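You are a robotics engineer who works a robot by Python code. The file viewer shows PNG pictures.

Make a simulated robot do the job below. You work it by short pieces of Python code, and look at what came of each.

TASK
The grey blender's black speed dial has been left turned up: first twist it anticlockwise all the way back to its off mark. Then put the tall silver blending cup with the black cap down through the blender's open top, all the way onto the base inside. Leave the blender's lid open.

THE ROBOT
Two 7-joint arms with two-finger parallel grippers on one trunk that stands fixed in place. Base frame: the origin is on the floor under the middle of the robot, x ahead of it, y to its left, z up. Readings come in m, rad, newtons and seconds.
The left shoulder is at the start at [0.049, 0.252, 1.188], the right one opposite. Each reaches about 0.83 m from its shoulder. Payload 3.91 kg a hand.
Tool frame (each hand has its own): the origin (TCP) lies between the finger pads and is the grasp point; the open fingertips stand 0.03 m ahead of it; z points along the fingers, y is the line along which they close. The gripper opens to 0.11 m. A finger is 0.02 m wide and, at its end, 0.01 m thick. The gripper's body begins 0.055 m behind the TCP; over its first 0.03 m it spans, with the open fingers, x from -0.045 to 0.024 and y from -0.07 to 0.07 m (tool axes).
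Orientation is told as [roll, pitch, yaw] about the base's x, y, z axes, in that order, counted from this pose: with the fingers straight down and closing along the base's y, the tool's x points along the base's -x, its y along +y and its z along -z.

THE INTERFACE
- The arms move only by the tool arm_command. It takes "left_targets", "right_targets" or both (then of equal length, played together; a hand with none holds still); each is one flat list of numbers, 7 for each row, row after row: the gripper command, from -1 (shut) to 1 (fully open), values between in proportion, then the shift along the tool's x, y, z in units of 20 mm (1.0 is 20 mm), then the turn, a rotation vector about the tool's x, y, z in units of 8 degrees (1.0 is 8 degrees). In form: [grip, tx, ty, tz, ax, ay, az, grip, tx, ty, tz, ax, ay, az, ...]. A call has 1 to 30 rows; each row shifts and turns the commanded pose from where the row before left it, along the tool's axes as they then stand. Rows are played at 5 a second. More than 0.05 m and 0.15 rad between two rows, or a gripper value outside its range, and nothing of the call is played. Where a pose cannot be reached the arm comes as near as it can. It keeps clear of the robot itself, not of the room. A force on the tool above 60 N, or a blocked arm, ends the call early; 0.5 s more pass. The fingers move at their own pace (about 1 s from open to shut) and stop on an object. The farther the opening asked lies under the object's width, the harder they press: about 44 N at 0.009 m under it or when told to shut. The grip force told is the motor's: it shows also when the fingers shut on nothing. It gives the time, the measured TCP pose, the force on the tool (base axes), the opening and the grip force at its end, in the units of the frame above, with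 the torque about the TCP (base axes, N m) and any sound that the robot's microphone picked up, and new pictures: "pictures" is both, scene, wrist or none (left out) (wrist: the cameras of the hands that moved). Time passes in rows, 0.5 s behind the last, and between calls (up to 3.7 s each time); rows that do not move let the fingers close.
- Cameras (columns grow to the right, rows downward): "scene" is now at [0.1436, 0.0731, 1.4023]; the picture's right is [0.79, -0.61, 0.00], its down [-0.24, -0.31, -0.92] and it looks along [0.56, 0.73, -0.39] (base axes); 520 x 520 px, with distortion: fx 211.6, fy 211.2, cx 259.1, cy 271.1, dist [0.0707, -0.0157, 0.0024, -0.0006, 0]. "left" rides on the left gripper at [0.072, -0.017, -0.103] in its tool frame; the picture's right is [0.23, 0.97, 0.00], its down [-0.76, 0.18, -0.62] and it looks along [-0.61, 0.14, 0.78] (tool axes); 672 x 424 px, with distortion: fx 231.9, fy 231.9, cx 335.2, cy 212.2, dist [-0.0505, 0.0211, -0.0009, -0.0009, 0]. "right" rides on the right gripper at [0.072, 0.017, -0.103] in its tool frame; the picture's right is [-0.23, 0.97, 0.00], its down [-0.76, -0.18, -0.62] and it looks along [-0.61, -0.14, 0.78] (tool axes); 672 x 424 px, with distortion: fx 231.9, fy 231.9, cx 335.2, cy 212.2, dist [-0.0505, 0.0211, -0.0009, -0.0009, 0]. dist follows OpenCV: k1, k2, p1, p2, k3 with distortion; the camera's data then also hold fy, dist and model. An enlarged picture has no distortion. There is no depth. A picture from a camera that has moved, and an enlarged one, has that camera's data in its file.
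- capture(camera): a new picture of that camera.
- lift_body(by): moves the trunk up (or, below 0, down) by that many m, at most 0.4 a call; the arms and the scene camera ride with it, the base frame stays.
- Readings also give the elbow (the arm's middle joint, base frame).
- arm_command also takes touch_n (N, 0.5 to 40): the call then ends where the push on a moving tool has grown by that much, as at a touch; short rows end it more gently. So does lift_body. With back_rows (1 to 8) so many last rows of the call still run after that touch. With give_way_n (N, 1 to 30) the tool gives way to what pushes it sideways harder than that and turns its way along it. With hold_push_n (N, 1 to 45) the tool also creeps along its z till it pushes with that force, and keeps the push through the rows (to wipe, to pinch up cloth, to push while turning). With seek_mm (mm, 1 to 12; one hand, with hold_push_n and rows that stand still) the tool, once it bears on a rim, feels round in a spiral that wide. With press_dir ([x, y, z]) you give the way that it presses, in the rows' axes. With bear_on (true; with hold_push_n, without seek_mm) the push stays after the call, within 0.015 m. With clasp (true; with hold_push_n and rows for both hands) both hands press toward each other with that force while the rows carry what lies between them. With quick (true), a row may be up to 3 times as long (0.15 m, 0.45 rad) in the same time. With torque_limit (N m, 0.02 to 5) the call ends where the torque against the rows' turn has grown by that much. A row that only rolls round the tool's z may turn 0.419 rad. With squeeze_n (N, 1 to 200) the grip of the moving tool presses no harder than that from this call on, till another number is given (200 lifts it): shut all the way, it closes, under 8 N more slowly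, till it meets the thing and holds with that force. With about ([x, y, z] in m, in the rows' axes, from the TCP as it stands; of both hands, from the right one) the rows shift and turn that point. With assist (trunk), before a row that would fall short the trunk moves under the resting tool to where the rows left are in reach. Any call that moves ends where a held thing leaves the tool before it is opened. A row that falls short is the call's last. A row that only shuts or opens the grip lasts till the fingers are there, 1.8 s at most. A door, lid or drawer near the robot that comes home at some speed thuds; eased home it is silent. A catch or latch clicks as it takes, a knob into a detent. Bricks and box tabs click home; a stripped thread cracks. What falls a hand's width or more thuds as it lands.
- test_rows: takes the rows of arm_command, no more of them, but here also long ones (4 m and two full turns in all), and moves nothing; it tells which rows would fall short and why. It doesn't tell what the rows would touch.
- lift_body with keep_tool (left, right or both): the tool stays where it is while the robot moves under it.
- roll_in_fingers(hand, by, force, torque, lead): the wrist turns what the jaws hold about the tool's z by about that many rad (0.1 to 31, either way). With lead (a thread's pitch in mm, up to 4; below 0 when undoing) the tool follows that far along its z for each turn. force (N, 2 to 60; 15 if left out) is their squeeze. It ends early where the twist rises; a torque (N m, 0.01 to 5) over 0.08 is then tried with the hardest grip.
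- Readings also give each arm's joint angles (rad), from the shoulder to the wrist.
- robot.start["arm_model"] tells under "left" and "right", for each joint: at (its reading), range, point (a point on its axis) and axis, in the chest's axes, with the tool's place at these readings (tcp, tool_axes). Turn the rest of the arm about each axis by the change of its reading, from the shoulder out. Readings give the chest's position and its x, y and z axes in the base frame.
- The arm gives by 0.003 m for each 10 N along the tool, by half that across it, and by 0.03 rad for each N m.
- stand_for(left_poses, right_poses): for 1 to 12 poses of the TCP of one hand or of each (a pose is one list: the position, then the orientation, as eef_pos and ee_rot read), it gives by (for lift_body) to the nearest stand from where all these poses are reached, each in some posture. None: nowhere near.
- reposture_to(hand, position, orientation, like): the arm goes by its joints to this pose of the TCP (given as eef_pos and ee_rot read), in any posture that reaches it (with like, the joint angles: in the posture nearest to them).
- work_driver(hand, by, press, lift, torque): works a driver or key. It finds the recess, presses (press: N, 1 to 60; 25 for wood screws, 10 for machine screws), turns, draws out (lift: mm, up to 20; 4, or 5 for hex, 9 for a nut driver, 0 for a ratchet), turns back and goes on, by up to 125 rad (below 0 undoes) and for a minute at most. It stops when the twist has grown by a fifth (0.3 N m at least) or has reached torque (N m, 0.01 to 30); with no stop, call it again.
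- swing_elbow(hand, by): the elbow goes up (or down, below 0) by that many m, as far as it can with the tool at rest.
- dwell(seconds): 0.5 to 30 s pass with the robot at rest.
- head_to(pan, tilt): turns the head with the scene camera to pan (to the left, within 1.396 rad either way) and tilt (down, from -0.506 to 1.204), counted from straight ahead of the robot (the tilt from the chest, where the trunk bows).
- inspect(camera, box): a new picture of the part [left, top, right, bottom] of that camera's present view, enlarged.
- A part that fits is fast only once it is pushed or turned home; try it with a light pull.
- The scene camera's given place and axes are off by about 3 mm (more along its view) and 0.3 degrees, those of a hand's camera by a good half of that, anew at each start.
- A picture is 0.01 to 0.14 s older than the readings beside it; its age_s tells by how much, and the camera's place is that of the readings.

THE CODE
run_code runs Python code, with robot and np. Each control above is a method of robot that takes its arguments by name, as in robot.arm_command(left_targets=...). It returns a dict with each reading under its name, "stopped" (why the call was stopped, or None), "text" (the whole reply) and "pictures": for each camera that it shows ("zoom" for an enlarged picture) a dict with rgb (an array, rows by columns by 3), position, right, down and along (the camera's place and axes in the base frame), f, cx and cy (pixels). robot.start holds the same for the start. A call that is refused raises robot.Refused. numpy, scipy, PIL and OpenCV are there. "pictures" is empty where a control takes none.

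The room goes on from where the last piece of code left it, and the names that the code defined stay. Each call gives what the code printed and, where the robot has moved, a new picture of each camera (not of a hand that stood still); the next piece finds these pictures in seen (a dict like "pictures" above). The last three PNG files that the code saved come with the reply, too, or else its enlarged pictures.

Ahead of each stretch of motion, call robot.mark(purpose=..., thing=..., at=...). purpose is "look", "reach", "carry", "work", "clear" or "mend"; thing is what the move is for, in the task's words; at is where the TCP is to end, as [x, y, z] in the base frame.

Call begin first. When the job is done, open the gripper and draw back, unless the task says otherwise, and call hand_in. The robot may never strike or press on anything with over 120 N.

Request:
begin()

```text
The code runs in /workdir/runs/start0.
time_s: 0.0
left_eef_pos: [0.4769, 0.253, 1.3261]
left_ee_rot: [0.0, 0.001, 0.0]
left_wrist_force: [0.2, 0.8, -0.6]
left_wrist_torque: [-0.01, 0.01, 0.0]
left_finger_gap: 0.1099
left_gripper_force: 0.0
left_joint angles: [2.651, 0.639, -1.669, 1.342, -1.065, 2.011, -2.351]
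left_elbow: [0.2658, 0.43, 1.3727]
right_eef_pos: [0.3698, -0.2527, 1.3244]
right_ee_rot: [0.0, -0.002, 0.0]
right_wrist_force: [-0.3, 0.6, 0.0]
right_wrist_torque: [0.0, -0.01, 0.01]
right_finger_gap: 0.1101
right_gripper_force: 0.1
right_joint angles: [0.099, 2.452, 0.85, 1.749, 2.484, -1.719, 0.763]
right_elbow: [0.1392, -0.4463, 1.4464]
trunk travel left (down, up): [-0.447, 0.068]
chest position: [0.0292, -0.0005, 1.1955]
chest axes: [[0.9327, 0.0, -0.3605], [0.0, 1.0, 0.0], [0.3605, 0.0, 0.9327]]
head pan, tilt: [0.909, 0.405]
at 0 s; pictures: scene, right, left
```

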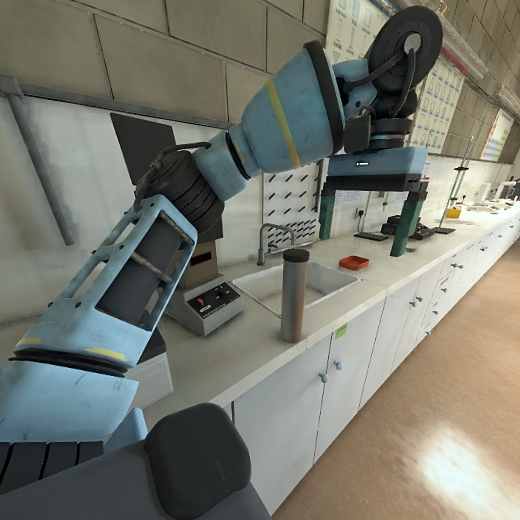

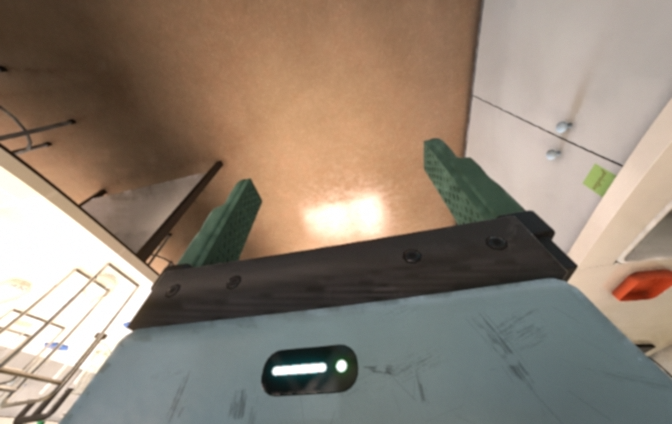

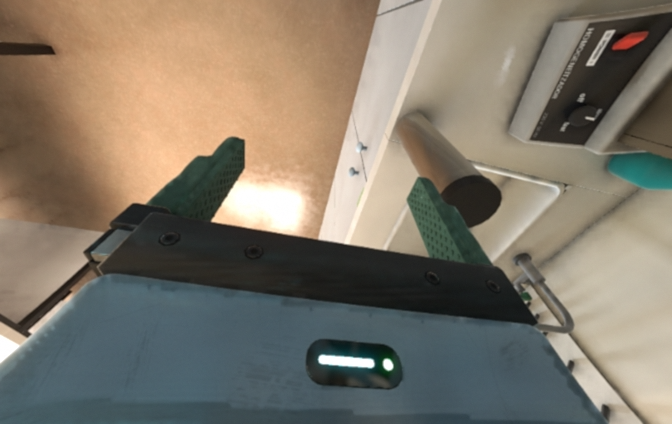

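```python
print(robot.start.keys())
print(robot.start['text'])
print(robot.start['arm_model'])
for k,v in robot.start['pictures'].items():
    print(k,{a:b for a,b in v.items() if a!='rgb'})
z1=robot.inspect(camera='scene',box=[150,220,330,400])
z2=robot.inspect(camera='left',box=[490,0,672,182])
z3=robot.inspect(camera='scene',box=[90,90,290,290])
print(z1['text'])
```

```text
dict_keys(['stopped', 'text', 'time_s', 'left_eef_pos', 'left_ee_rot', 'left_wrist_force', 'left_wrist_torque', 'left_finger_gap', 'left_gripper_force', 'left_joint angles', 'left_elbow', 'right_eef_pos', 'right_ee_rot', 'right_wrist_force', 'right_wrist_torque', 'right_finger_gap', 'right_gripper_force', 'right_joint angles', 'right_elbow', 'trunk travel left (down, up)', 'chest position', 'chest axes', 'head pan, tilt', 'pictures', 'arm_model'])
time_s: 0.0
left_eef_pos: [0.4769, 0.253, 1.3261]
left_ee_rot: [0.0, 0.001, 0.0]
left_wrist_force: [0.2, 0.8, -0.6]
left_wrist_torque: [-0.01, 0.01, 0.0]
left_finger_gap: 0.1099
left_gripper_force: 0.0
left_joint angles: [2.651, 0.639, -1.669, 1.342, -1.065, 2.011, -2.351]
left_elbow: [0.2658, 0.43, 1.3727]
right_eef_pos: [0.3698, -0.2527, 1.3244]
right_ee_rot: [0.0, -0.002, 0.0]
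right_wrist_force: [-0.3, 0.6, 0.0]
right_wrist_torque: [0.0, -0.01, 0.01]
right_finger_gap: 0.1101
right_gripper_force: 0.1
right_joint angles: [0.099, 2.452, 0.85, 1.749, 2.484, -1.719, 0.763]
right_elbow: [0.1392, -0.4463, 1.4464]
trunk travel left (down, up): [-0.447, 0.068]
chest position: [0.0292, -0.0005, 1.1955]
chest axes: [[0.9327, 0.0, -0.3605], [0.0, 1.0, 0.0], [0.3605, 0.0, 0.9327]]
head pan, tilt: [0.909, 0.405]
{'left': {'at': [2.65168, 0.63966, -1.66766, 1.34251, -1.06378, 2.00992, -2.35148], 'range': [[-1.15192, 2.96706], [-0.40143, 2.56563], [-2.56563, 2.56563], [0.03491, 2.51327], [-2.86234, 2.86234], [-2.00713, 2.00713], [-3.00197, 3.00197]], 'point': [[0.02, 0.182, 0.0], [0.02, 0.252, 0.0], [0.0577, 0.3116, 0.0707], [0.1566, 0.4267, 0.25], [0.2085, 0.3864, 0.329], [0.3006, 0.2521, 0.4599], [0.3204, 0.2521, 0.4086]], 'axis': [[0.0, -1.0, 0.0], [-0.8824, 0.0, 0.4705], [-0.3775, -0.5969, -0.708], [0.8511, 0.0777, -0.5193], [-0.4409, 0.6427, -0.6265], [0.6625, 0.704, 0.256], [-0.3607, 0.0002, 0.9327]], 'slides': [False, False, False, False, False, False, False], 'tcp': [0.3691, 0.2521, 0.2827], 'tool_axes': [[-0.9327, -0.0003, -0.3607], [-0.0002, 1.0, -0.0003], [0.3607, -0.0002, -0.9327]]}, 'right': {'at': [0.09983, 2.45254, 0.8491, 1.74865, 2.48343, -1.71863, 0.76271], 'range': [[-1.15192, 2.96706], [-0.40143, 2.56563], [-2.56563, 2.56563], [0.03491, 2.51327], [-2.86234, 2.86234], [-2.00713, 2.00713], [-3.00197, 3.00197]], 'point': [[0.02, -0.182, 0.0], [0.02, -0.252, 0.0], [0.0123, -0.3155, 0.0767], [0.0127, -0.4462, 0.2718], [0.074, -0.3948, 0.3363], [0.2022, -0.2522, 0.4192], [0.2221, -0.2522, 0.3679]], 'axis': [[0.0, -1.0, 0.0], [-0.995, 0.0, -0.0997], [-0.077, -0.6358, 0.768], [-0.7889, 0.5099, 0.3431], [0.6137, 0.6828, 0.3965], [0.6437, -0.7235, 0.2494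], [0.3617, 0.0004, -0.9323]], 'slides': [False, False, False, False, False, False, False], 'tcp': [0.2709, -0.2521, 0.242], 'tool_axes': [[-0.9323, 0.0007, -0.3617], [0.0005, 1.0, 0.0007], [0.3617, 0.0004, -0.9323]]}}
scene {'position': array([0.1436, 0.0731, 1.4023]), 'right': array([ 0.7894, -0.6139,  0.    ]), 'down': array([-0.2416, -0.3106, -0.9193]), 'along': array([ 0.5643,  0.7257, -0.3935]), 'f': 211.6, 'cx': 259.1, 'cy': 271.1, 'fy': 211.2, 'dist': array([ 0.0707, -0.0157,  0.0024, -0.0006,  0.    ]), 'model': 'radial', 'age_s': 0.046}
right {'position': array([ 0.2972, -0.2341,  1.4273]), 'right': array([2.278e-01, 9.737e-01, 9.000e-04]), 'down': array([ 0.7604, -0.1785,  0.6244]), 'along': array([ 0.6082, -0.1415, -0.7811]), 'f': 231.9, 'cx': 335.2, 'cy': 212.2, 'fy': 231.9, 'dist': array([-0.0505,  0.0211, -0.0009, -0.0009,  0.    ]), 'model': 'radial', 'age_s': 0.038}
left {'position': array([0.4038, 0.2352, 1.4289]), 'right': array([-2.263e-01,  9.741e-01,  3.000e-04]), 'down': array([0.7619, 0.1768, 0.6231]), 'along': array([ 0.6069,  0.1412, -0.7822]), 'f': 231.9, 'cx': 335.2, 'cy': 212.2, 'fy': 231.9, 'dist': array([-0.0505,  0.0211, -0.0009, -0.0009,  0.    ]), 'model': 'radial', 'age_s': 0.026}
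2.93 times; it has an f, cx and cy of its own
at 0 s; pictures: 002_zoom.png, 003_zoom.png, 004_zoom.png
```

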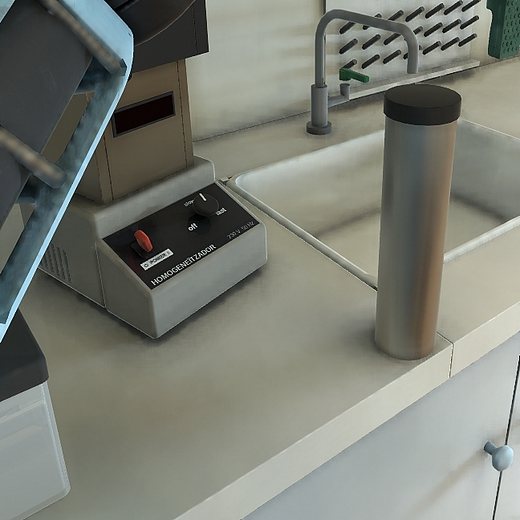

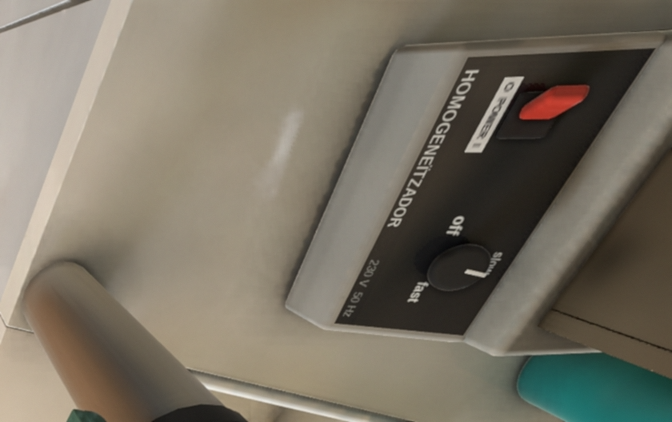

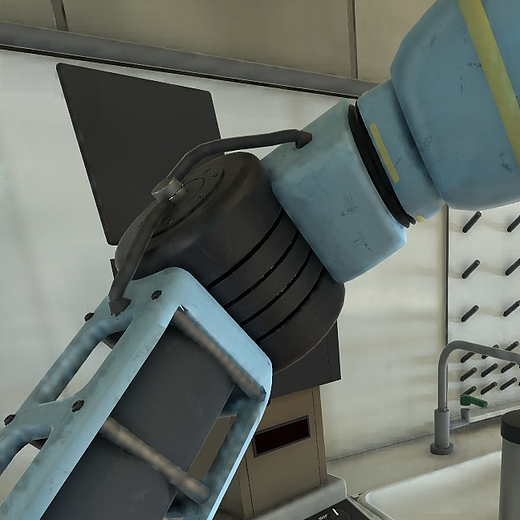

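```python
import cv2
from PIL import Image
from scipy.spatial.transform import Rotation as Rot
np.set_printoptions(precision=4,suppress=True,linewidth=150)
def ray(p,u,v):
    fy=p.get('fy',p['f'])
    if p.get('dist') is not None and np.any(p['dist']):
        K=np.array([[p['f'],0,p['cx']],[0,fy,p['cy']],[0,0,1]])
        x,y=cv2.undistortPointsIter(np.array([[[u,v]]],float),K,np.array(p['dist'],float),None,None,(3,100,1e-9))[0,0]
    else:
        x=(u-p['cx'])/p['f'];y=(v-p['cy'])/fy
    d=x*np.array(p['right'])+y*np.array(p['down'])+np.array(p['along'])
    return np.array(p['position']),d/np.linalg.norm(d)
def proj(p,X):
    X=np.atleast_2d(np.array(X,float))-p['position']
    c=np.stack([X@p['right'],X@p['down'],X@p['along']],1)
    K=np.array([[p['f'],0,p['cx']],[0,p.get('fy',p['f']),p['cy']],[0,0,1]])
    d=np.array(p['dist'],float) if p.get('dist') is not None else np.zeros(5)
    return cv2.projectPoints(c,np.zeros(3),np.zeros(3),K,d)[0][:,0]
def tri(*obs):
    A=np.zeros((3,3));b=np.zeros(3);rs=[]
    for p,u,v in obs:
        o,d=ray(p,u,v);M=np.eye(3)-np.outer(d,d);A+=M;b+=M@o;rs.append((o,M))
    X=np.linalg.solve(A,b)
    return X,[round(float(np.linalg.norm(M@(X-o))),4) for o,M in rs]
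def onplane(p,u,v,P,n=(0,0,1)):
    o,d=ray(p,u,v);n=np.array(n,float)
    if np.isscalar(P):P=np.array([0,0,P])
    return o+d*((P-o)@n)/(d@n)
def Z(cam,box): return robot.inspect(camera=cam,box=box)['pictures']['zoom']
S0=robot.start['pictures']['scene'];L0=robot.start['pictures']['left']
zs1=z1['pictures']['zoom'];zl1=z2['pictures']['zoom'];zs2=z3['pictures']['zoom']
zs3=Z('scene',[170,260,256,346])
zl2=Z('left',[510,70,630,150])
zl3=Z('left',[360,100,560,240])
print({a:b for a,b in zs3.items() if a!='rgb'})
```

```text
{'position': array([0.1436, 0.0731, 1.4023]), 'right': array([ 0.7894, -0.6139,  0.    ]), 'down': array([-0.2416, -0.3106, -0.9193]), 'along': array([ 0.5643,  0.7257, -0.3935]), 'f': 1288.8, 'cx': 537.1, 'cy': 67.7, 'age_s': 0.046}
at 0 s; pictures: 005_zoom.png, 006_zoom.png, 007_zoom.png
```

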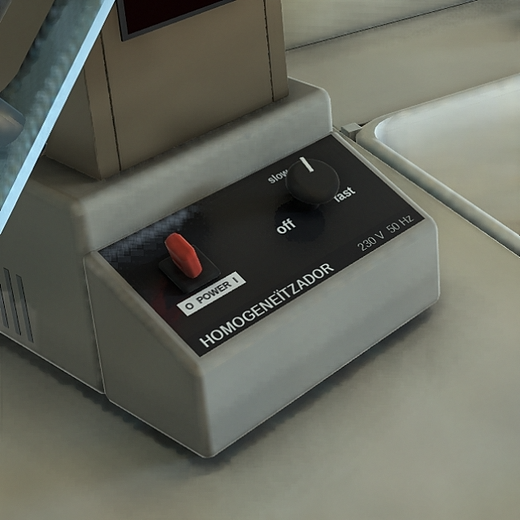

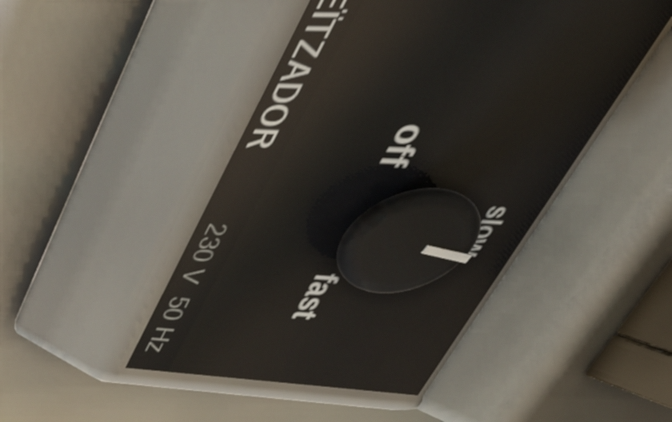

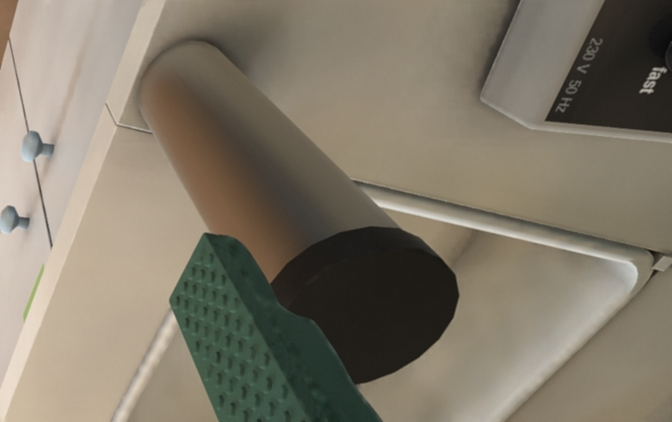

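```python
pts={
'panelBR':((zs3,425,217),(zl2,126,368)),
'panelTR':((zs3,332,134),(zl2,419,395)),
'panelBL':((zs3,199.5,356.5),(zl1,468,57)),
'panelTL':((zs3,99,251),(zl1,657,49)),
'off':((zs3,286,226.5),(zl2,400,146)),
'fast':((zs3,344.5,194),(zl2,315,297)),
'ptr_in':((zs3,309,171),(zl2,424,250)),
'ptr_out':((zs3,302,158),(zl2,466,258)),
'dialtop':((zs3,314.5,180),(zl2,409,240)),
'captop':((zs1,422.5,96),(zl3,372,316)),
'counterjoint':((zs1,453,343),(zl3,117,125)),
'labelBL':((zs3,187,321),(zl1,505,77)),
'labelTR':((zs3,236,271),(zl1,481,152)),
'colFR':((zs3,289,93),(zl1,540,326)),
}
P={}
for k,o in pts.items():
    P[k],e=tri(*o);print(k,P[k],e)
C=np.array([P[k] for k in ['panelBR','panelTR','panelBL','panelTL','off','fast','labelBL','labelTR']])
u,s,vt=np.linalg.svd(C-C.mean(0));n=vt[2]*np.sign(vt[2][2]);print(n,s,np.degrees(np.arccos(n[2])),np.degrees(np.arctan2(n[1],n[0])))
for k in ['ptr_in','ptr_out','dialtop']:print(k,(P[k]-C.mean(0))@n)
```

```text
panelBR [0.4678 0.5875 1.0557] [0.0005, 0.0005]
panelTR [0.4497 0.6518 1.0856] [0.0007, 0.0007]
panelBL [0.3219 0.5516 1.0503] [0.0008, 0.0008]
panelTL [0.304  0.6174 1.0809] [0.0008, 0.0008]
off [0.3944 0.6032 1.0684] [0.001, 0.001]
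fast [0.4341 0.6131 1.0699] [0.0006, 0.0006]
ptr_in [0.4146 0.6121 1.0896] [0.0016, 0.0016]
ptr_out [0.4138 0.6181 1.0954] [0.001, 0.001]
dialtop [0.4139 0.6067 1.0876] [0.0006, 0.0006]
captop [0.5058 0.3986 1.2461] [0.0021, 0.0021]
counterjoint [0.546  0.3726 0.9916] [0.0022, 0.0022]
labelBL [0.3259 0.574  1.0562] [0.0002, 0.0002]
labelTR [0.3583 0.5869 1.064 ] [0.0009, 0.0009]
colFR [0.4301 0.6603 1.1127] [0.0012, 0.0012]
[ 0.0608 -0.4132  0.9086] [0.1735 0.0753 0.0031] 24.685911708197338 -81.62453702891742
ptr_in 0.017353223281658475
ptr_out 0.020101279657746992
dialtop 0.017756020687203375
at 0 s; pictures: none, as the robot has not moved
```

```python
zg=Z('scene',[300,100,460,260])
zb=Z('scene',[150,200,250,300])
zr=Z('left',[580,0,672,200])
```

```text
at 0 s; pictures: 008_zoom.png, 009_zoom.png, 010_zoom.png
```

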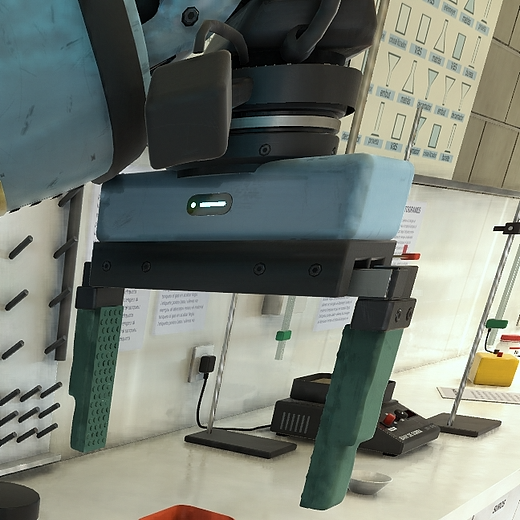

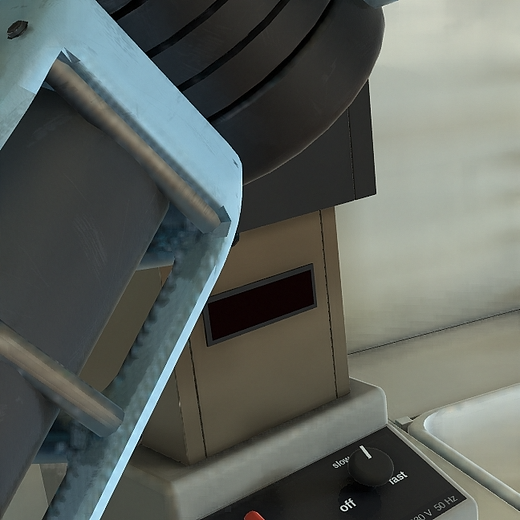

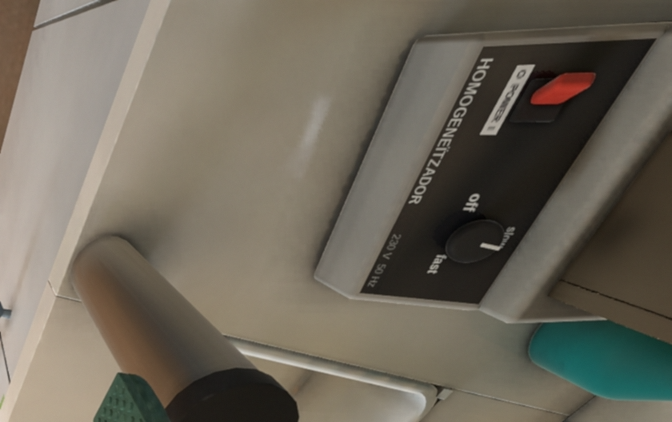

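```python
# panel edge direction from level assumption
for nm,(p,a,b,z) in {'s_front':(zs3,(199.5,356.5),(425,217),1.053),'s_back':(zs3,(99,251),(332,134),1.083),'l_front':(zr,(483,47),(361,293),1.053),'l_back':(zr,(657,40),(478,303),1.083)}.items():
    A=onplane(p,*a,z);B=onplane(p,*b,z);d=B-A;print(nm,A,B,np.degrees(np.arctan2(d[1],d[0])),np.linalg.norm(d))
yaw=np.radians(15)
ex=np.array([np.cos(yaw),np.sin(yaw),0]);ey=np.array([-np.sin(yaw),np.cos(yaw),0]);ez=np.array([0,0,1.])
O=np.array([0.3948,0.5695,0])
def B(X): X=np.array(X)-O;return np.array([X@ex,X@ey,X[2]])
for k in P:print(k,B(P[k]))
print('col FL',B(onplane(zb,189,466,1.111)),'FR',B(onplane(zb,350,394,1.111)),'seam',B(onplane(zb,204,459,1.111)),B(onplane(zb,337,400,1.111)))
for d in [0.08,0.07,0.06,0.05]:
    print(d,'box FRB',B(onplane(zb,376,194,O+ey*d,ey)),'seam',B(onplane(zb,355,200,O+ey*d,ey)),'up',B(onplane(zb,369,79,O+ey*d,ey)))
for d in [0.18,0.2,0.22,0.24,0.26]:
    print(d,'lid',[B(onplane(zs2,*q,O+ey*d,ey)) for q in [(57,63),(210,92),(108,243),(110,260)]])
# gripper
T0=np.array(robot.start['left_eef_pos'])
for q in [(346,296),(352,241),(92,242),(90,286),(372,157),(102,177),(385,330),(390,268),(76,307)]:
    print(q,[onplane(zg,*q,T0+[-xx,0,0],[1,0,0])-T0 for xx in (0.012,0.024,)])
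for q in [(395,241),(413,163),(418,266)]:
    print(q,[onplane(zg,*q,T0+[0,yy,0],[0,1,0])-T0 for yy in (-0.06,-0.07,)])
for q in [(147,100),(152,168),(226,153),(232,56),(190,50)]:
    print('cam',q,onplane(zg,*q,T0+[-0.085,0,0],[1,0,0])-T0)
```

```text
s_front [0.3204 0.5491 1.053 ] [0.4703 0.5922 1.053 ] 16.062572131607446 0.1560305837840101
s_back [0.3029 0.6153 1.083 ] [0.4524 0.658  1.083 ] 15.94135305043738 0.15540976632402692
l_front [0.3231 0.5486 1.053 ] [0.468  0.5903 1.053 ] 16.053633468285877 0.1507264054168596
l_back [0.3055 0.6139 1.083 ] [0.4496 0.6522 1.083 ] 14.845801788935834 0.14910418634662131
panelBR [ 0.0752 -0.0015  1.0557]
panelTR [0.0743 0.0653 1.0856]
panelBL [-0.0751  0.0016  1.0503]
panelTL [-0.0753  0.0698  1.0809]
off [0.0084 0.0327 1.0684]
fast [0.0492 0.032  1.0699]
ptr_in [0.0302 0.0361 1.0896]
ptr_out [0.0309 0.042  1.0954]
dialtop [0.0281 0.031  1.0876]
captop [ 0.063  -0.1938  1.2461]
counterjoint [ 0.0951 -0.2293  0.9916]
labelBL [-0.0654  0.0222  1.0562]
labelTR [-0.0307  0.0263  1.064 ]
colFR [0.0576 0.0786 1.1127]
col FL [-0.0633  0.0797  1.111 ] FR [0.0577 0.0803 1.111 ] seam [-0.0531  0.08    1.111 ] [0.0464 0.0801 1.111 ]
0.08 box FRB [0.0914 0.08   1.2341] seam [0.0739 0.08   1.2339] up [0.092  0.08   1.3033]
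0.07 box FRB [0.082  0.07   1.2375] seam [0.0649 0.07   1.2373] up [0.0827 0.07   1.3053]
0.06 box FRB [0.0727 0.06   1.2409] seam [0.0559 0.06   1.2407] up [0.0733 0.06   1.3073]
0.05 box FRB [0.0633 0.05   1.2443] seam [0.0469 0.05   1.2441] up [0.0639 0.05   1.3093]
0.18 lid [array([-0.1098,  0.18  ,  1.5274]), array([0.0324, 0.18  , 1.5279]), array([-0.0994,  0.18  ,  1.388 ]), array([-0.1009,  0.18  ,  1.373 ])]
0.2 lid [array([-0.101 ,  0.2   ,  1.5317]), array([0.0459, 0.2   , 1.5321]), array([-0.0903,  0.2   ,  1.3875]), array([-0.0918,  0.2   ,  1.372 ])]
0.22 lid [array([-0.0922,  0.22  ,  1.5359]), array([0.0595, 0.22  , 1.5364]), array([-0.0811,  0.22  ,  1.3871]), array([-0.0827,  0.22  ,  1.3711])]
0.24 lid [array([-0.0834,  0.24  ,  1.5401]), array([0.0731, 0.24  , 1.5406]), array([-0.072 ,  0.24  ,  1.3866]), array([-0.0736,  0.24  ,  1.3701])]
0.26 lid [array([-0.0746,  0.26  ,  1.5443]), array([0.0867, 0.26  , 1.5448]), array([-0.0629,  0.26  ,  1.3861]), array([-0.0645,  0.26  ,  1.3691])]
(346, 296) [array([-0.012 , -0.0631,  0.061 ]), array([-0.024 , -0.0674,  0.0616])]
(352, 241) [array([-0.012 , -0.0605,  0.0803]), array([-0.024 , -0.065 ,  0.0802])]
(92, 242) [array([-0.012 ,  0.0557,  0.0812]), array([-0.024 ,  0.0469,  0.081 ])]
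(90, 286) [array([-0.012 ,  0.0539,  0.0609]), array([-0.024 ,  0.0452,  0.0615])]
(372, 157) [array([-0.012 , -0.0604,  0.1079]), array([-0.024 , -0.0648,  0.1067])]
(102, 177) [array([-0.012 ,  0.0541,  0.1094]), array([-0.024 ,  0.0454,  0.1082])]
(385, 330) [array([-0.012 , -0.079 ,  0.0498]), array([-0.024 , -0.0828,  0.0508])]
(390, 268) [array([-0.012 , -0.0753,  0.0711]), array([-0.024 , -0.0792,  0.0713])]
(76, 307) [array([-0.012 ,  0.0611,  0.0506]), array([-0.024 ,  0.0521,  0.0515])]
(395, 241) [array([ 0.0324, -0.06  ,  0.0807]), array([ 0.0019, -0.07  ,  0.0803])]
(413, 163) [array([ 0.0296, -0.06  ,  0.1087]), array([-0.0006, -0.07  ,  0.106 ])]
(418, 266) [array([ 0.0674, -0.06  ,  0.0709]), array([ 0.034 , -0.07  ,  0.0713])]
cam (147, 100) [-0.085  -0.0137  0.1241]
cam (152, 168) [-0.085  -0.0192  0.1032]
cam (226, 153) [-0.085  -0.045   0.1055]
cam (232, 56) [-0.085  -0.0416  0.1319]
cam (190, 50) [-0.085  -0.0271  0.1359]
at 0 s; pictures: none, as the robot has not moved
```

```python
yaw=np.radians(15.8)
ex=np.array([np.cos(yaw),np.sin(yaw),0]);ey=np.array([-np.sin(yaw),np.cos(yaw),0])
tilt=np.radians(24.5)
n=-ey*np.sin(tilt)+ez*np.cos(tilt);up=ey*np.cos(tilt)+ez*np.sin(tilt)
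Pc=C.mean(0)
def rect(p,c,a,b,half,N=500):
    g=np.linspace(-half,half,N);U,V=np.meshgrid(g,-g)
    X=c+U.reshape(-1,1)*a+V.reshape(-1,1)*b
    uv=proj(p,X).astype(np.float32).reshape(N,N,2)
    im=cv2.remap(np.ascontiguousarray(p['rgb']).astype(np.uint8),uv[...,0],uv[...,1],cv2.INTER_CUBIC)
    im=(255*(im/255.)**0.6).astype(np.uint8)
    cv2.drawMarker(im,(N//2,N//2),(255,0,0),cv2.MARKER_CROSS,14,1)
    return im
Dt=P['dialtop'];Db=Dt-n*((Dt-Pc)@n)
im=np.vstack([np.hstack([rect(zs3,Db,ex,up,0.04,400),rect(zl2,Db,ex,up,0.04,400)]),np.hstack([rect(zs3,Dt,ex,up,0.04,400),rect(zl2,Dt,ex,up,0.04,400)])])
Image.fromarray(im).save('rect.png')
print(Dt,Db)
AM=robot.start['arm_model']['left']
at=np.array(AM['at']);lim=np.array(AM['range']);JP=np.array(AM['point']);JA=np.array(AM['axis']);JA/=np.linalg.norm(JA,axis=1)[:,None]
def chest(r): return np.array(r['chest position']),np.array(r['chest axes']).T
def fk(q,ch):
    R=np.eye(3);t=np.zeros(3);pts=[]
    for i in range(7):
        pts.append(R@JP[i]+t)
        Ri=Rot.from_rotvec(JA[i]*(q[i]-at[i])).as_matrix()
        t=R@(JP[i]-Ri@JP[i])+t;R=R@Ri
    c,A=ch
    return c+A@(R@np.array(AM['tcp'])+t),A@R@np.array(AM['tool_axes']).T,np.array([c+A@p for p in pts])
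ch0=chest(robot.start)
print(fk(robot.start['left_joint angles'],ch0))
R00=np.diag([-1.,1,-1])
def RofE(e): return Rot.from_euler('xyz',e).as_matrix()@R00
def EofR(R): return Rot.from_matrix(R@R00.T).as_euler('xyz')
from scipy.optimize import least_squares
def ik(p,R,q0,ch,w=0.02):
    q0=np.clip(q0,lim[:,0]+1e-3,lim[:,1]-1e-3)
    def f(q):
        pp,RR,_=fk(q,ch)
        return np.r_[(pp-p)*10,Rot.from_matrix(RR@R.T).as_rotvec()*2,w*(q-q0)]
    s=least_squares(f,q0,bounds=(lim[:,0],lim[:,1]))
    return s.x,np.linalg.norm(s.fun[:3])/10,np.linalg.norm(s.fun[3:6])/2
```

```text
[0.4139 0.6067 1.0876] [0.4117 0.6145 1.0698]
(array([0.4757, 0.2519, 1.3255]), array([[-1.    , -0.0019, -0.0012],
       [-0.0019,  1.    ,  0.0023],
       [ 0.0012,  0.0023, -1.    ]]), array([[0.0479, 0.1815, 1.1883],
       [0.0479, 0.2515, 1.1883],
       [0.1086, 0.311 , 1.2406],
       [0.2656, 0.426 , 1.3721],
       [0.3426, 0.3857, 1.4269],
       [0.4759, 0.2514, 1.5155],
       [0.4758, 0.2515, 1.4605]]))
at 0 s; pictures: rect.png
```

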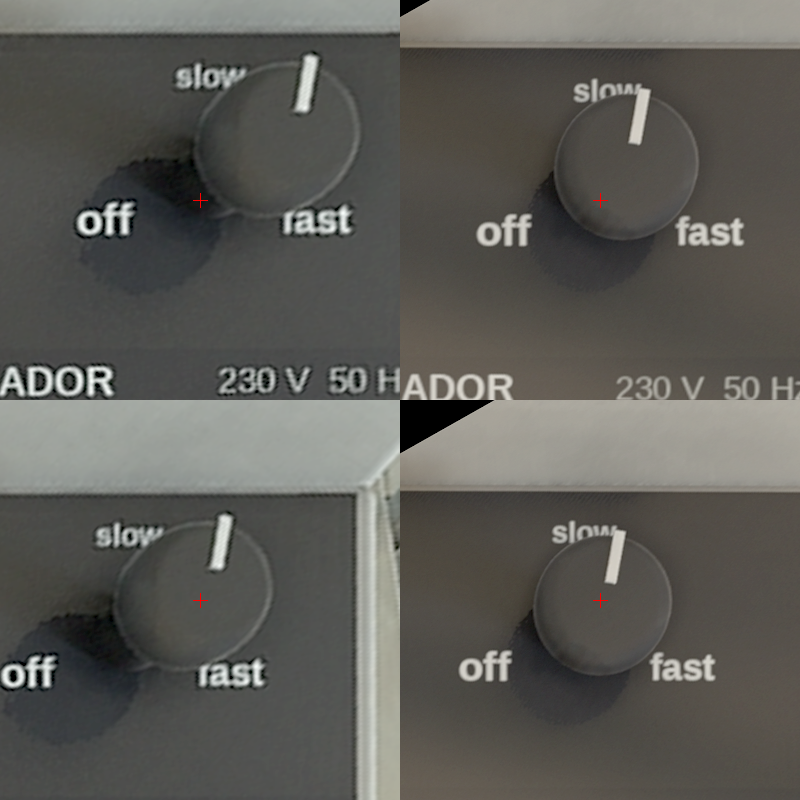

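```python
from scipy.spatial.transform import Slerp
from scipy.interpolate import CubicSpline
last=robot.start
def pose(r=None):
    r=r or last
    return np.array(r['left_eef_pos']),RofE(r['left_ee_rot'])
def G(gap): return float(np.clip(gap/0.055-1,-1,1))
def rows_from(ps,p0=None,R0=None):
    if p0 is None:p0,R0=pose()
    out=[]
    for p,R,g in ps:
        out+= [g]+list(R0.T@(p-p0)/0.02)+list(np.degrees(Rot.from_matrix(R0.T@R).as_rotvec())/8)
        p0,R0=p,R
    return [float(x) for x in out]
def bez(cp,t):
    cp=[np.array(c,float) for c in cp]
    while len(cp)>1: cp=[(1-t)*a+t*b for a,b in zip(cp[:-1],cp[1:])]
    return cp[0]
def ease(N,k=0.6):
    t=np.arange(1,N+1)/N
    return (1-k)*t+k*(3*t**2-2*t**3)
def path(cp,Ra,Rb,ga,gb,N):
    sl=Slerp([0,1],Rot.from_matrix([Ra,Rb]))
    return [(bez(cp,t),sl(min(t,1)).as_matrix(),ga+(gb-ga)*min(t,1)) for t in ease(N)]
def Rdial(phi):
    x=Rot.from_rotvec(n*np.radians(phi)).apply(-up);z=-n
    return np.column_stack([x,np.cross(z,x),z])
def show(r):
    global last;last=r;print(r['text'])
p0,R0=pose()
pre=Db+n*0.085
ps=path([p0,[0.42,0.40,1.34],Db+n*0.22,pre],R0,Rdial(-60),1,G(0.05),16)
q=np.array(last['left_joint angles'])
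for p,R,g in ps+[(Db+n*0.035,Rdial(a),0) for a in range(-60,90,20)]:
    q,e1,e2=ik(p,R,q,ch0);print(p,q,round(e1,4),fk(q,ch0)[2][3])
print(robot.test_rows(left_targets=rows_from(ps+[(Db+n*0.035,Rdial(a),0) for a in range(-60,90,20)]))['text'])
def Rside(az,th):
    az=np.radians(az);th=np.radians(th)
    z=np.array([np.cos(az)*np.cos(th),np.sin(az)*np.cos(th),-np.sin(th)])
    x=np.array([np.cos(az)*np.sin(th),np.sin(az)*np.sin(th),np.cos(th)])
    return np.column_stack([x,np.cross(z,x),z])
Hc=O+ey*0.14;print(Hc)
for az in (16,60,106):
  for th in (20,30,40,50,60):
    R=Rside(az,th);p=Hc+[0,0,1.63]-R[:,2]*0.015
    r=robot.stand_for(left_poses=[list(map(float,np.r_[p,EofR(R)]))])
    print(az,th,r['text'])
```

```text
[0.4717 0.2669 1.3272] [ 2.6906  0.666  -1.722   1.3549 -1.0543  2.0071 -2.3614] 0.0 [0.2557 0.4338 1.3761]
[0.4652 0.286  1.3278] [ 2.7364  0.702  -1.7806  1.3797 -1.0497  2.0071 -2.3631] 0.0 [0.2432 0.444  1.3792]
[0.4582 0.3093 1.3273] [ 2.7896  0.7427 -1.8514  1.4058 -1.0523  2.0071 -2.3675] 0.0 [0.2288 0.4553 1.3816]
[0.4513 0.3358 1.325 ] [ 2.8448  0.7856 -1.9287  1.431  -1.0662  2.0071 -2.3738] 0.0 [0.2137 0.467  1.3825]
[0.4452 0.3643 1.3201] [ 2.8959  0.8296 -2.0055  1.454  -1.0941  2.0071 -2.3798] 0.0 [0.1993 0.4786 1.381 ]
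[0.4402 0.3938 1.3124] [ 2.9372  0.8748 -2.0749  1.4745 -1.1369  2.0071 -2.3828] 0.0 [0.1867 0.4901 1.3767]
[0.4363 0.4232 1.3017] [ 2.9646  0.9218 -2.1314  1.4927 -1.1937  2.0071 -2.3805] 0.0 [0.1764 0.5013 1.3692]
[0.4335 0.4517 1.2879] [ 2.9671  0.9742 -2.1599  1.5095 -1.2671  2.0071 -2.3696] 0.0013 [0.1695 0.5128 1.3574]
[0.4314 0.4783 1.2715] [ 2.9671  1.0228 -2.1906  1.5242 -1.3398  2.0071 -2.3554] 0.0004 [0.1632 0.5229 1.3456]
[0.4299 0.5025 1.2529] [ 2.9642  1.0674 -2.2255  1.5389 -1.4087  1.996  -2.3359] 0.0 [0.1577 0.5316 1.3338]
[0.4286 0.5236 1.2329] [ 2.9556  1.1081 -2.2586  1.553  -1.4731  1.9782 -2.3099] 0.0 [0.1532 0.539  1.3222]
[0.4273 0.5414 1.2124] [ 2.9429  1.1442 -2.2889  1.5668 -1.5308  1.9573 -2.2785] 0.0 [0.1496 0.5451 1.3112]
[0.4259 0.5559 1.1925] [ 2.9275  1.1752 -2.3158  1.5799 -1.5806  1.9355 -2.2436] 0.0 [0.1466 0.5501 1.3012]
[0.4242 0.5671 1.1742] [ 2.911   1.2007 -2.3387  1.5918 -1.6216  1.9146 -2.2082] 0.0 [0.1443 0.554  1.2926]
[0.4226 0.5752 1.1587] [ 2.8956  1.2203 -2.3571  1.602  -1.6532  1.8965 -2.1758] 0.0 [0.1426 0.5568 1.2857]
[0.4213 0.5806 1.1472] [ 2.8833  1.2339 -2.3703  1.6096 -1.6752  1.8828 -2.1503] 0.0 [0.1414 0.5587 1.2807]
[0.4156 0.6005 1.1017] [ 2.8418  1.3036 -2.4107  1.6284 -1.741   1.8038 -2.1597] 0.0 [0.1318 0.5672 1.2586]
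[0.4156 0.6005 1.1017] [ 2.8338  1.3059 -2.3999  1.6283 -1.744   1.807  -1.8113] 0.0 [0.1319 0.5674 1.2576]
[0.4156 0.6005 1.1017] [ 2.8258  1.3081 -2.389   1.6283 -1.747   1.8103 -1.4629] 0.0 [0.132  0.5676 1.2567]
[0.4156 0.6005 1.1017] [ 2.8178  1.3103 -2.3782  1.6282 -1.75    1.8135 -1.1144] 0.0 [0.1321 0.5678 1.2558]
[0.4156 0.6005 1.1017] [ 2.8097  1.3125 -2.3672  1.6282 -1.753   1.8166 -0.766 ] 0.0 [0.1322 0.5679 1.255 ]
[0.4156 0.6005 1.1017] [ 2.8015  1.3146 -2.3563  1.6282 -1.7559  1.8198 -0.4175] 0.0 [0.1322 0.5681 1.2541]
[0.4156 0.6005 1.1017] [ 2.7933  1.3167 -2.3453  1.6282 -1.7589  1.8229 -0.0691] 0.0 [0.1323 0.5683 1.2532]
[0.4156 0.6005 1.1017] [ 2.785   1.3187 -2.3343  1.6282 -1.7617  1.826   0.2793] 0.0 [0.1324 0.5684 1.2523]
left hand would fall short: row 8 (row 8: joint 1, 6 at its end (1 is at the shoulder); short by 0.011 m and 0.017 rad; another posture of the arm reaches the last pose; with assist the robot looks for a place from which the rows are in reach)
[0.3567 0.7042 0.    ]
16 20 by: None
16 30 by: None
16 40 by: None
16 50 by: None
16 60 by: None
60 20 by: None
60 30 by: None
60 40 by: None
60 50 by: None
60 60 by: None
106 20 by: None
106 30 by: None
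106 40 by: None
106 50 by: None
106 60 by: None
at 0 s; pictures: scene
```

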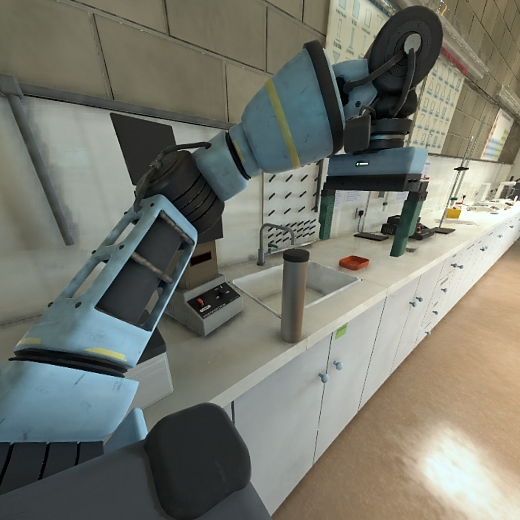

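```python
def sf(p,R): return robot.stand_for(left_poses=[list(map(float,np.r_[p,EofR(R)]))])['by']
print(sf(p0,R0),sf(Db+n*0.035,Rdial(0)))
for z in (1.5,1.55,1.6,1.63):
  for az in (30,60,85,106):
    print(z,az,[sf(Hc+[0,0,z]-Rside(az,th)[:,2]*0.015,Rside(az,th)) for th in (-20,-10,1,10,20,30,45,70)])
```

```text
0.0 0.0
1.5 30 [0.0, 0.0, 0.0, 0.0, 0.0, 0.0, None, None]
1.5 60 [0.0, 0.0, 0.0, 0.0, 0.0, 0.0, 0.0, None]
1.5 85 [0.0, 0.0, 0.0, 0.0, 0.0, 0.0, None, None]
1.5 106 [0.0, 0.0, 0.0, 0.0, 0.0, None, None, None]
1.55 30 [0.0, 0.0, 0.0, 0.0, 0.0, 0.0, None, None]
1.55 60 [0.0, 0.0, 0.0, 0.0, 0.0, 0.0, None, None]
1.55 85 [0.0, 0.0, 0.0, 0.0, 0.0, None, None, None]
1.55 106 [0.0, 0.0, 0.0, 0.0, None, None, None, None]
1.6 30 [0.0, 0.0, 0.0, 0.0, None, None, None, None]
1.6 60 [0.0, 0.0, 0.0, 0.0, 0.0, None, None, None]
1.6 85 [0.0, 0.0, 0.0, 0.0, None, None, None, None]
1.6 106 [0.0, 0.0, 0.0, None, None, None, None, None]
1.63 30 [0.0, 0.0, 0.0, 0.0, None, None, None, None]
1.63 60 [0.0, 0.0, 0.0, 0.0, None, None, None, None]
1.63 85 [0.0, 0.0, 0.0, None, None, None, None, None]
1.63 106 [0.0, 0.0, None, None, None, None, None, None]
at 0 s; pictures: scene
```

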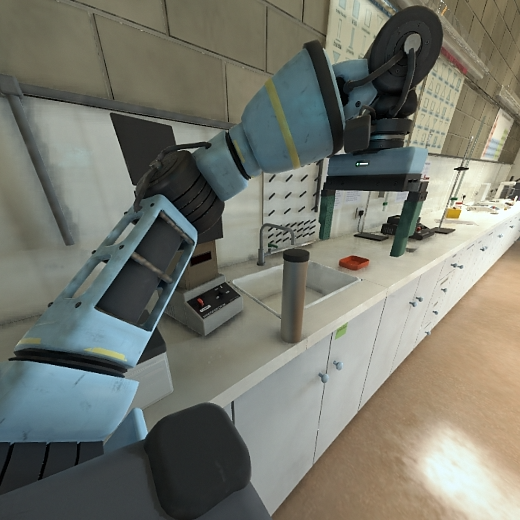

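```python
def path2(cp,Ra,Rb,ga,gb,N,rf=lambda t:t,k=0.6):
    sl=Slerp([0,1],Rot.from_matrix([Ra,Rb]))
    return [(bez(cp,t),sl(float(np.clip(rf(min(t,1)),0,1))).as_matrix(),ga+(gb-ga)*min(t,1)) for t in ease(N,k)]
pre=Db+n*0.08
ps=path2([p0,[0.43,0.36,1.31],Db+n*0.19+[-0.02,-0.02,0],pre],R0,Rdial(-60),1,G(0.052),15,rf=lambda t:1-(1-t)**1.8)
q=np.array(last['left_joint angles'])
for p,R,g in ps:
    q,e1,e2=ik(p,R,q,ch0);print(p,q,round(e1,4),fk(q,ch0)[2][3])
rr=np.array(rows_from(ps)).reshape(-1,7);print(np.linalg.norm(rr[:,1:4],axis=1).max()*.02,np.linalg.norm(rr[:,4:],axis=1).max()*8)
print(robot.test_rows(left_targets=rows_from(ps+[(Db+n*0.035,Rdial(a),0) for a in range(-60,90,20)]))['text'])
```

```text
[0.4722 0.2642 1.3243] [ 2.6836  0.6612 -1.7174  1.3645 -1.064   2.0071 -2.329 ] 0.0 [0.2575 0.4324 1.3753]
[0.4659 0.2805 1.3211] [ 2.7214  0.6933 -1.7714  1.4039 -1.0704  2.0071 -2.2877] 0.0 [0.2471 0.4416 1.3777]
[0.4587 0.3014 1.3162] [ 2.7671  0.7323 -1.8389  1.449  -1.0833  2.0071 -2.2438] 0.0 [0.2343 0.4525 1.3794]
[0.4511 0.3266 1.3091] [ 2.8167  0.7768 -1.9162  1.4958 -1.1059  2.0071 -2.2019] 0.0 [0.2201 0.4647 1.3795]
[0.4436 0.3551 1.2998] [ 2.8656  0.8255 -1.9979  1.5408 -1.1409  2.0071 -2.1653] 0.0 [0.2055 0.4776 1.3773]
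[0.4368 0.386  1.288 ] [ 2.909   0.8777 -2.0782  1.5804 -1.1895  2.0071 -2.1358] 0.0 [0.1916 0.4908 1.372 ]
[0.4309 0.418  1.2738] [ 2.9419  0.9329 -2.1505  1.6119 -1.2512  2.0071 -2.1143] 0.0 [0.1793 0.5039 1.3635]
[0.4262 0.4497 1.2575] [ 2.9602  0.9906 -2.2082  1.6338 -1.3239  2.0071 -2.1012] 0.0 [0.169  0.5166 1.3517]
[0.4227 0.4797 1.2396] [ 2.9631  1.0484 -2.2495  1.6457 -1.4024  2.0051 -2.0967] 0.0 [0.1609 0.5283 1.3376]
[0.4204 0.507  1.2207] [ 2.9595  1.1003 -2.2867  1.6486 -1.4764  1.9938 -2.1005] 0.0 [0.1542 0.5379 1.3237]
[0.4192 0.5306 1.2017] [ 2.9501  1.1445 -2.3187  1.6448 -1.5413  1.9738 -2.1094] 0.0 [0.1489 0.5454 1.311 ]
[0.419  0.5499 1.1833] [ 2.9362  1.1799 -2.3451  1.637  -1.5938  1.9477 -2.1204] 0.0 [0.1451 0.551  1.3   ]
[0.4193 0.5649 1.1667] [ 2.92    1.2066 -2.3657  1.6277 -1.6332  1.9189 -2.1317] 0.0 [0.1426 0.555  1.2912]
[0.42   0.5757 1.1528] [ 2.904   1.2255 -2.3808  1.6191 -1.6602  1.8915 -2.142 ] 0.0 [0.141  0.5577 1.2845]
[0.4207 0.5826 1.1426] [ 2.891   1.2376 -2.3907  1.6126 -1.6767  1.8696 -2.1503] 0.0 [0.1401 0.5593 1.28  ]
0.03593156566247274 5.680526474689392
every row is in reach
at 0 s; pictures: scene
```

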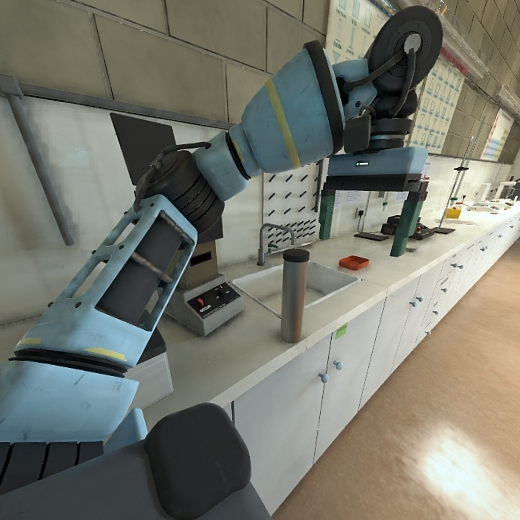

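```python
def boxpts(x,y,z,s=0.008):
    g=[np.linspace(a,b,max(2,int(abs(b-a)/s)+1)) for a,b in (x,y,z)]
    X=np.stack(np.meshgrid(*g,indexing='ij'),-1);m=np.ones(X.shape[:3],bool);m[1:-1,1:-1,1:-1]=False
    return X[m]
def handpts(gap):
    h=gap/2;d={}
    d['fing']=np.vstack([boxpts((-.01,.01),(s*h,s*(h+.011)),(0.01,.03),.004) for s in (1,-1)]+[boxpts((-.011,.011),(s*h,s*(h+.016)),(-.06,.01),.004) for s in (1,-1)])
    d['body']=boxpts((-.045,.024),(-.065,.065),(-.11,-.058))
    d['cam']=boxpts((.055,.095),(-.045,.01),(-.14,-.095))
    return d
def sdbox(Xb,lo,hi):
    c=(np.array(lo)+hi)/2;h=(np.array(hi)-lo)/2;q=np.abs(Xb-c)-h
    return np.linalg.norm(np.maximum(q,0),axis=1)+np.minimum(q.max(1),0)
def toB(X): X=X-O;return np.stack([X@ex,X@ey,X[:,2]],1)
def sd_bl(X):
    Xb=toB(X)
    return np.min([sdbox(Xb,[-.078,.06,1.238],[.078,.225,1.375]),sdbox(Xb,[-.062,.078,1.1],[.062,.2,1.24]),sdbox(Xb,[-.08,.068,.99],[.08,.22,1.113]),sdbox(Xb,[-.08,.21,1.37],[.08,.25,1.545])],0)
cupxy=np.array([0.506,0.399])
def sd_cup(X):
    q=np.stack([np.linalg.norm(X[:,:2]-cupxy,axis=1)-.032,X[:,2]-1.248],1)
    return np.linalg.norm(np.maximum(q,0),axis=1)+np.minimum(q.max(1),0)
def clear(ps,q=None,sds=None,ch=None):
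    q=np.array(last['left_joint angles']) if q is None else q
    ch=ch or chest(last)
    for p,R,g in ps:
        q,e1,e2=ik(p,R,q,ch);J=fk(q,ch)[2]
        fa=J[3]+np.linspace(0,1,12)[:,None]*(J[5]-J[3])
        s=''
        for sd in sds or (sd_cup,sd_bl):
            s+=' | '+' '.join('%s %.3f'%(k,sd(p+v@R.T).min()) for k,v in handpts((g+1)*.055).items())+' arm %.3f'%(sd(fa).min()-.065)
        print(p,'%.3f'%e1,s)
    return q
ps=path2([p0,[0.40,0.36,1.33],Db+n*0.19+[-0.035,-0.02,0],pre],R0,Rdial(-60),1,G(0.052),15,rf=lambda t:1-(1-t)**1.8)
clear(ps+[(Db+n*0.035,Rdial(a),G(.03)) for a in range(-60,100,20)])
print(robot.test_rows(left_targets=rows_from(ps+[(Db+n*0.035,Rdial(a),0) for a in range(-60,90,20)]))['text'])
psb=path2([p0,[0.43,0.36,1.31],Db+n*0.19+[-0.02,-0.02,0],pre],R0,Rdial(-60),1,G(0.052),15,rf=lambda t:1-(1-t)**1.8)
psb=[(p,R,max(G(0.052),1-0.2*(i+1))) for i,(p,R,g) in enumerate(psb)]
clear(psb)
```

```text
[0.4692 0.2642 1.3262] 0.000  | fing 0.066 body 0.143 cam 0.215 arm 0.165 | fing 0.303 body 0.307 cam 0.349 arm 0.114
[0.4594 0.2805 1.3252] 0.000  | fing 0.063 body 0.141 cam 0.214 arm 0.173 | fing 0.286 body 0.291 cam 0.341 arm 0.109
[0.4485 0.3014 1.3224] 0.000  | fing 0.062 body 0.140 cam 0.210 arm 0.179 | fing 0.264 body 0.272 cam 0.329 arm 0.105
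[0.4376 0.3266 1.317 ] 0.000  | fing 0.063 body 0.134 cam 0.203 arm 0.182 | fing 0.240 body 0.250 cam 0.311 arm 0.104
[0.4278 0.3551 1.3085] 0.000  | fing 0.066 body 0.121 cam 0.193 arm 0.180 | fing 0.211 body 0.219 cam 0.290 arm 0.103
[0.4197 0.386  1.2968] 0.003  | fing 0.041 body 0.100 cam 0.173 arm 0.169 | fing 0.181 body 0.188 cam 0.266 arm 0.096
[0.4137 0.418  1.2819] 0.009  | fing 0.028 body 0.077 cam 0.148 arm 0.151 | fing 0.151 body 0.156 cam 0.241 arm 0.085
[0.4099 0.4497 1.2643] 0.012  | fing 0.026 body 0.056 cam 0.123 arm 0.131 | fing 0.122 body 0.126 cam 0.217 arm 0.073
[0.4083 0.4797 1.2448] 0.011  | fing 0.036 body 0.036 cam 0.099 arm 0.111 | fing 0.095 body 0.098 cam 0.194 arm 0.060
[0.4085 0.507  1.2243] 0.007  | fing 0.049 body 0.034 cam 0.081 arm 0.094 | fing 0.074 body 0.073 cam 0.172 arm 0.049
[0.4101 0.5306 1.2038] 0.000  | fing 0.064 body 0.041 cam 0.072 arm 0.081 | fing 0.059 body 0.052 cam 0.154 arm 0.038
[0.4127 0.5499 1.1844] 0.000  | fing 0.079 body 0.044 cam 0.069 arm 0.068 | fing 0.052 body 0.035 cam 0.138 arm 0.027
[0.4157 0.5649 1.1671] 0.000  | fing 0.091 body 0.051 cam 0.066 arm 0.059 | fing 0.040 body 0.022 cam 0.126 arm 0.020
[0.4185 0.5757 1.1529] 0.000  | fing 0.100 body 0.058 cam 0.065 arm 0.053 | fing 0.032 body 0.013 cam 0.117 arm 0.014
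[0.4207 0.5826 1.1426] 0.000  | fing 0.106 body 0.062 cam 0.067 arm 0.050 | fing 0.024 body 0.011 cam 0.112 arm 0.010
[0.4156 0.6005 1.1017] 0.000  | fing 0.134 body 0.081 cam 0.083 arm 0.049 | fing 0.006 body 0.006 cam 0.108 arm -0.003
[0.4156 0.6005 1.1017] 0.000  | fing 0.137 body 0.086 cam 0.058 arm 0.049 | fing 0.009 body 0.008 cam 0.125 arm -0.003
[0.4156 0.6005 1.1017] 0.000  | fing 0.143 body 0.102 cam 0.037 arm 0.049 | fing 0.015 body 0.019 cam 0.137 arm -0.003
[0.4156 0.6005 1.1017] 0.000  | fing 0.152 body 0.119 cam 0.042 arm 0.049 | fing 0.022 body 0.037 cam 0.143 arm -0.003
[0.4156 0.6005 1.1017] 0.000  | fing 0.152 body 0.120 cam 0.045 arm 0.049 | fing 0.015 body 0.022 cam 0.126 arm -0.003
[0.4156 0.6005 1.1017] 0.000  | fing 0.143 body 0.104 cam 0.059 arm 0.049 | fing 0.009 body 0.008 cam 0.104 arm -0.003
[0.4156 0.6005 1.1017] 0.000  | fing 0.137 body 0.087 cam 0.086 arm 0.049 | fing 0.006 body 0.006 cam 0.080 arm -0.003
[0.4156 0.6005 1.1017] 0.000  | fing 0.134 body 0.081 cam 0.112 arm 0.050 | fing 0.007 body 0.013 cam 0.056 arm -0.003
left hand would fall short: row 6, 7, 8, 9, 10 (row 6: joint 1, 6 at its end (1 is at the shoulder); short by 0.012 m and 0.035 rad; another posture of the arm reaches the last pose; with assist the robot looks for a place from which the rows are in reach)
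[0.4722 0.2642 1.3243] 0.000  | fing 0.066 body 0.141 cam 0.213 arm 0.162 | fing 0.308 body 0.308 cam 0.350 arm 0.115
[0.4659 0.2805 1.3211] 0.000  | fing 0.061 body 0.137 cam 0.208 arm 0.166 | fing 0.296 body 0.293 cam 0.341 arm 0.109
[0.4587 0.3014 1.3162] 0.000  | fing 0.054 body 0.133 cam 0.201 arm 0.170 | fing 0.279 body 0.275 cam 0.330 arm 0.103
[0.4511 0.3266 1.3091] 0.000  | fing 0.048 body 0.125 cam 0.191 arm 0.170 | fing 0.259 body 0.253 cam 0.314 arm 0.099
[0.4436 0.3551 1.2998] 0.000  | fing 0.042 body 0.111 cam 0.178 arm 0.166 | fing 0.234 body 0.224 cam 0.293 arm 0.097
[0.4368 0.386  1.288 ] 0.000  | fing 0.024 body 0.091 cam 0.158 arm 0.157 | fing 0.204 body 0.192 cam 0.270 arm 0.092
[0.4309 0.418  1.2738] 0.000  | fing 0.015 body 0.068 cam 0.133 arm 0.143 | fing 0.170 body 0.161 cam 0.246 arm 0.084
[0.4262 0.4497 1.2575] 0.000  | fing 0.020 body 0.047 cam 0.107 arm 0.127 | fing 0.138 body 0.131 cam 0.222 arm 0.073
[0.4227 0.4797 1.2396] 0.000  | fing 0.035 body 0.027 cam 0.085 arm 0.109 | fing 0.109 body 0.102 cam 0.198 arm 0.061
[0.4204 0.507  1.2207] 0.000  | fing 0.048 body 0.026 cam 0.069 arm 0.091 | fing 0.084 body 0.077 cam 0.176 arm 0.049
[0.4192 0.5306 1.2017] 0.000  | fing 0.064 body 0.034 cam 0.063 arm 0.076 | fing 0.068 body 0.055 cam 0.156 arm 0.038
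[0.419  0.5499 1.1833] 0.000  | fing 0.079 body 0.039 cam 0.063 arm 0.065 | fing 0.057 body 0.037 cam 0.140 arm 0.027
[0.4193 0.5649 1.1667] 0.000  | fing 0.091 body 0.048 cam 0.063 arm 0.057 | fing 0.043 body 0.023 cam 0.127 arm 0.020
[0.42   0.5757 1.1528] 0.000  | fing 0.100 body 0.057 cam 0.064 arm 0.052 | fing 0.033 body 0.013 cam 0.117 arm 0.014
[0.4207 0.5826 1.1426] 0.000  | fing 0.106 body 0.062 cam 0.067 arm 0.050 | fing 0.024 body 0.011 cam 0.112 arm 0.010
at 0 s; pictures: scene
```

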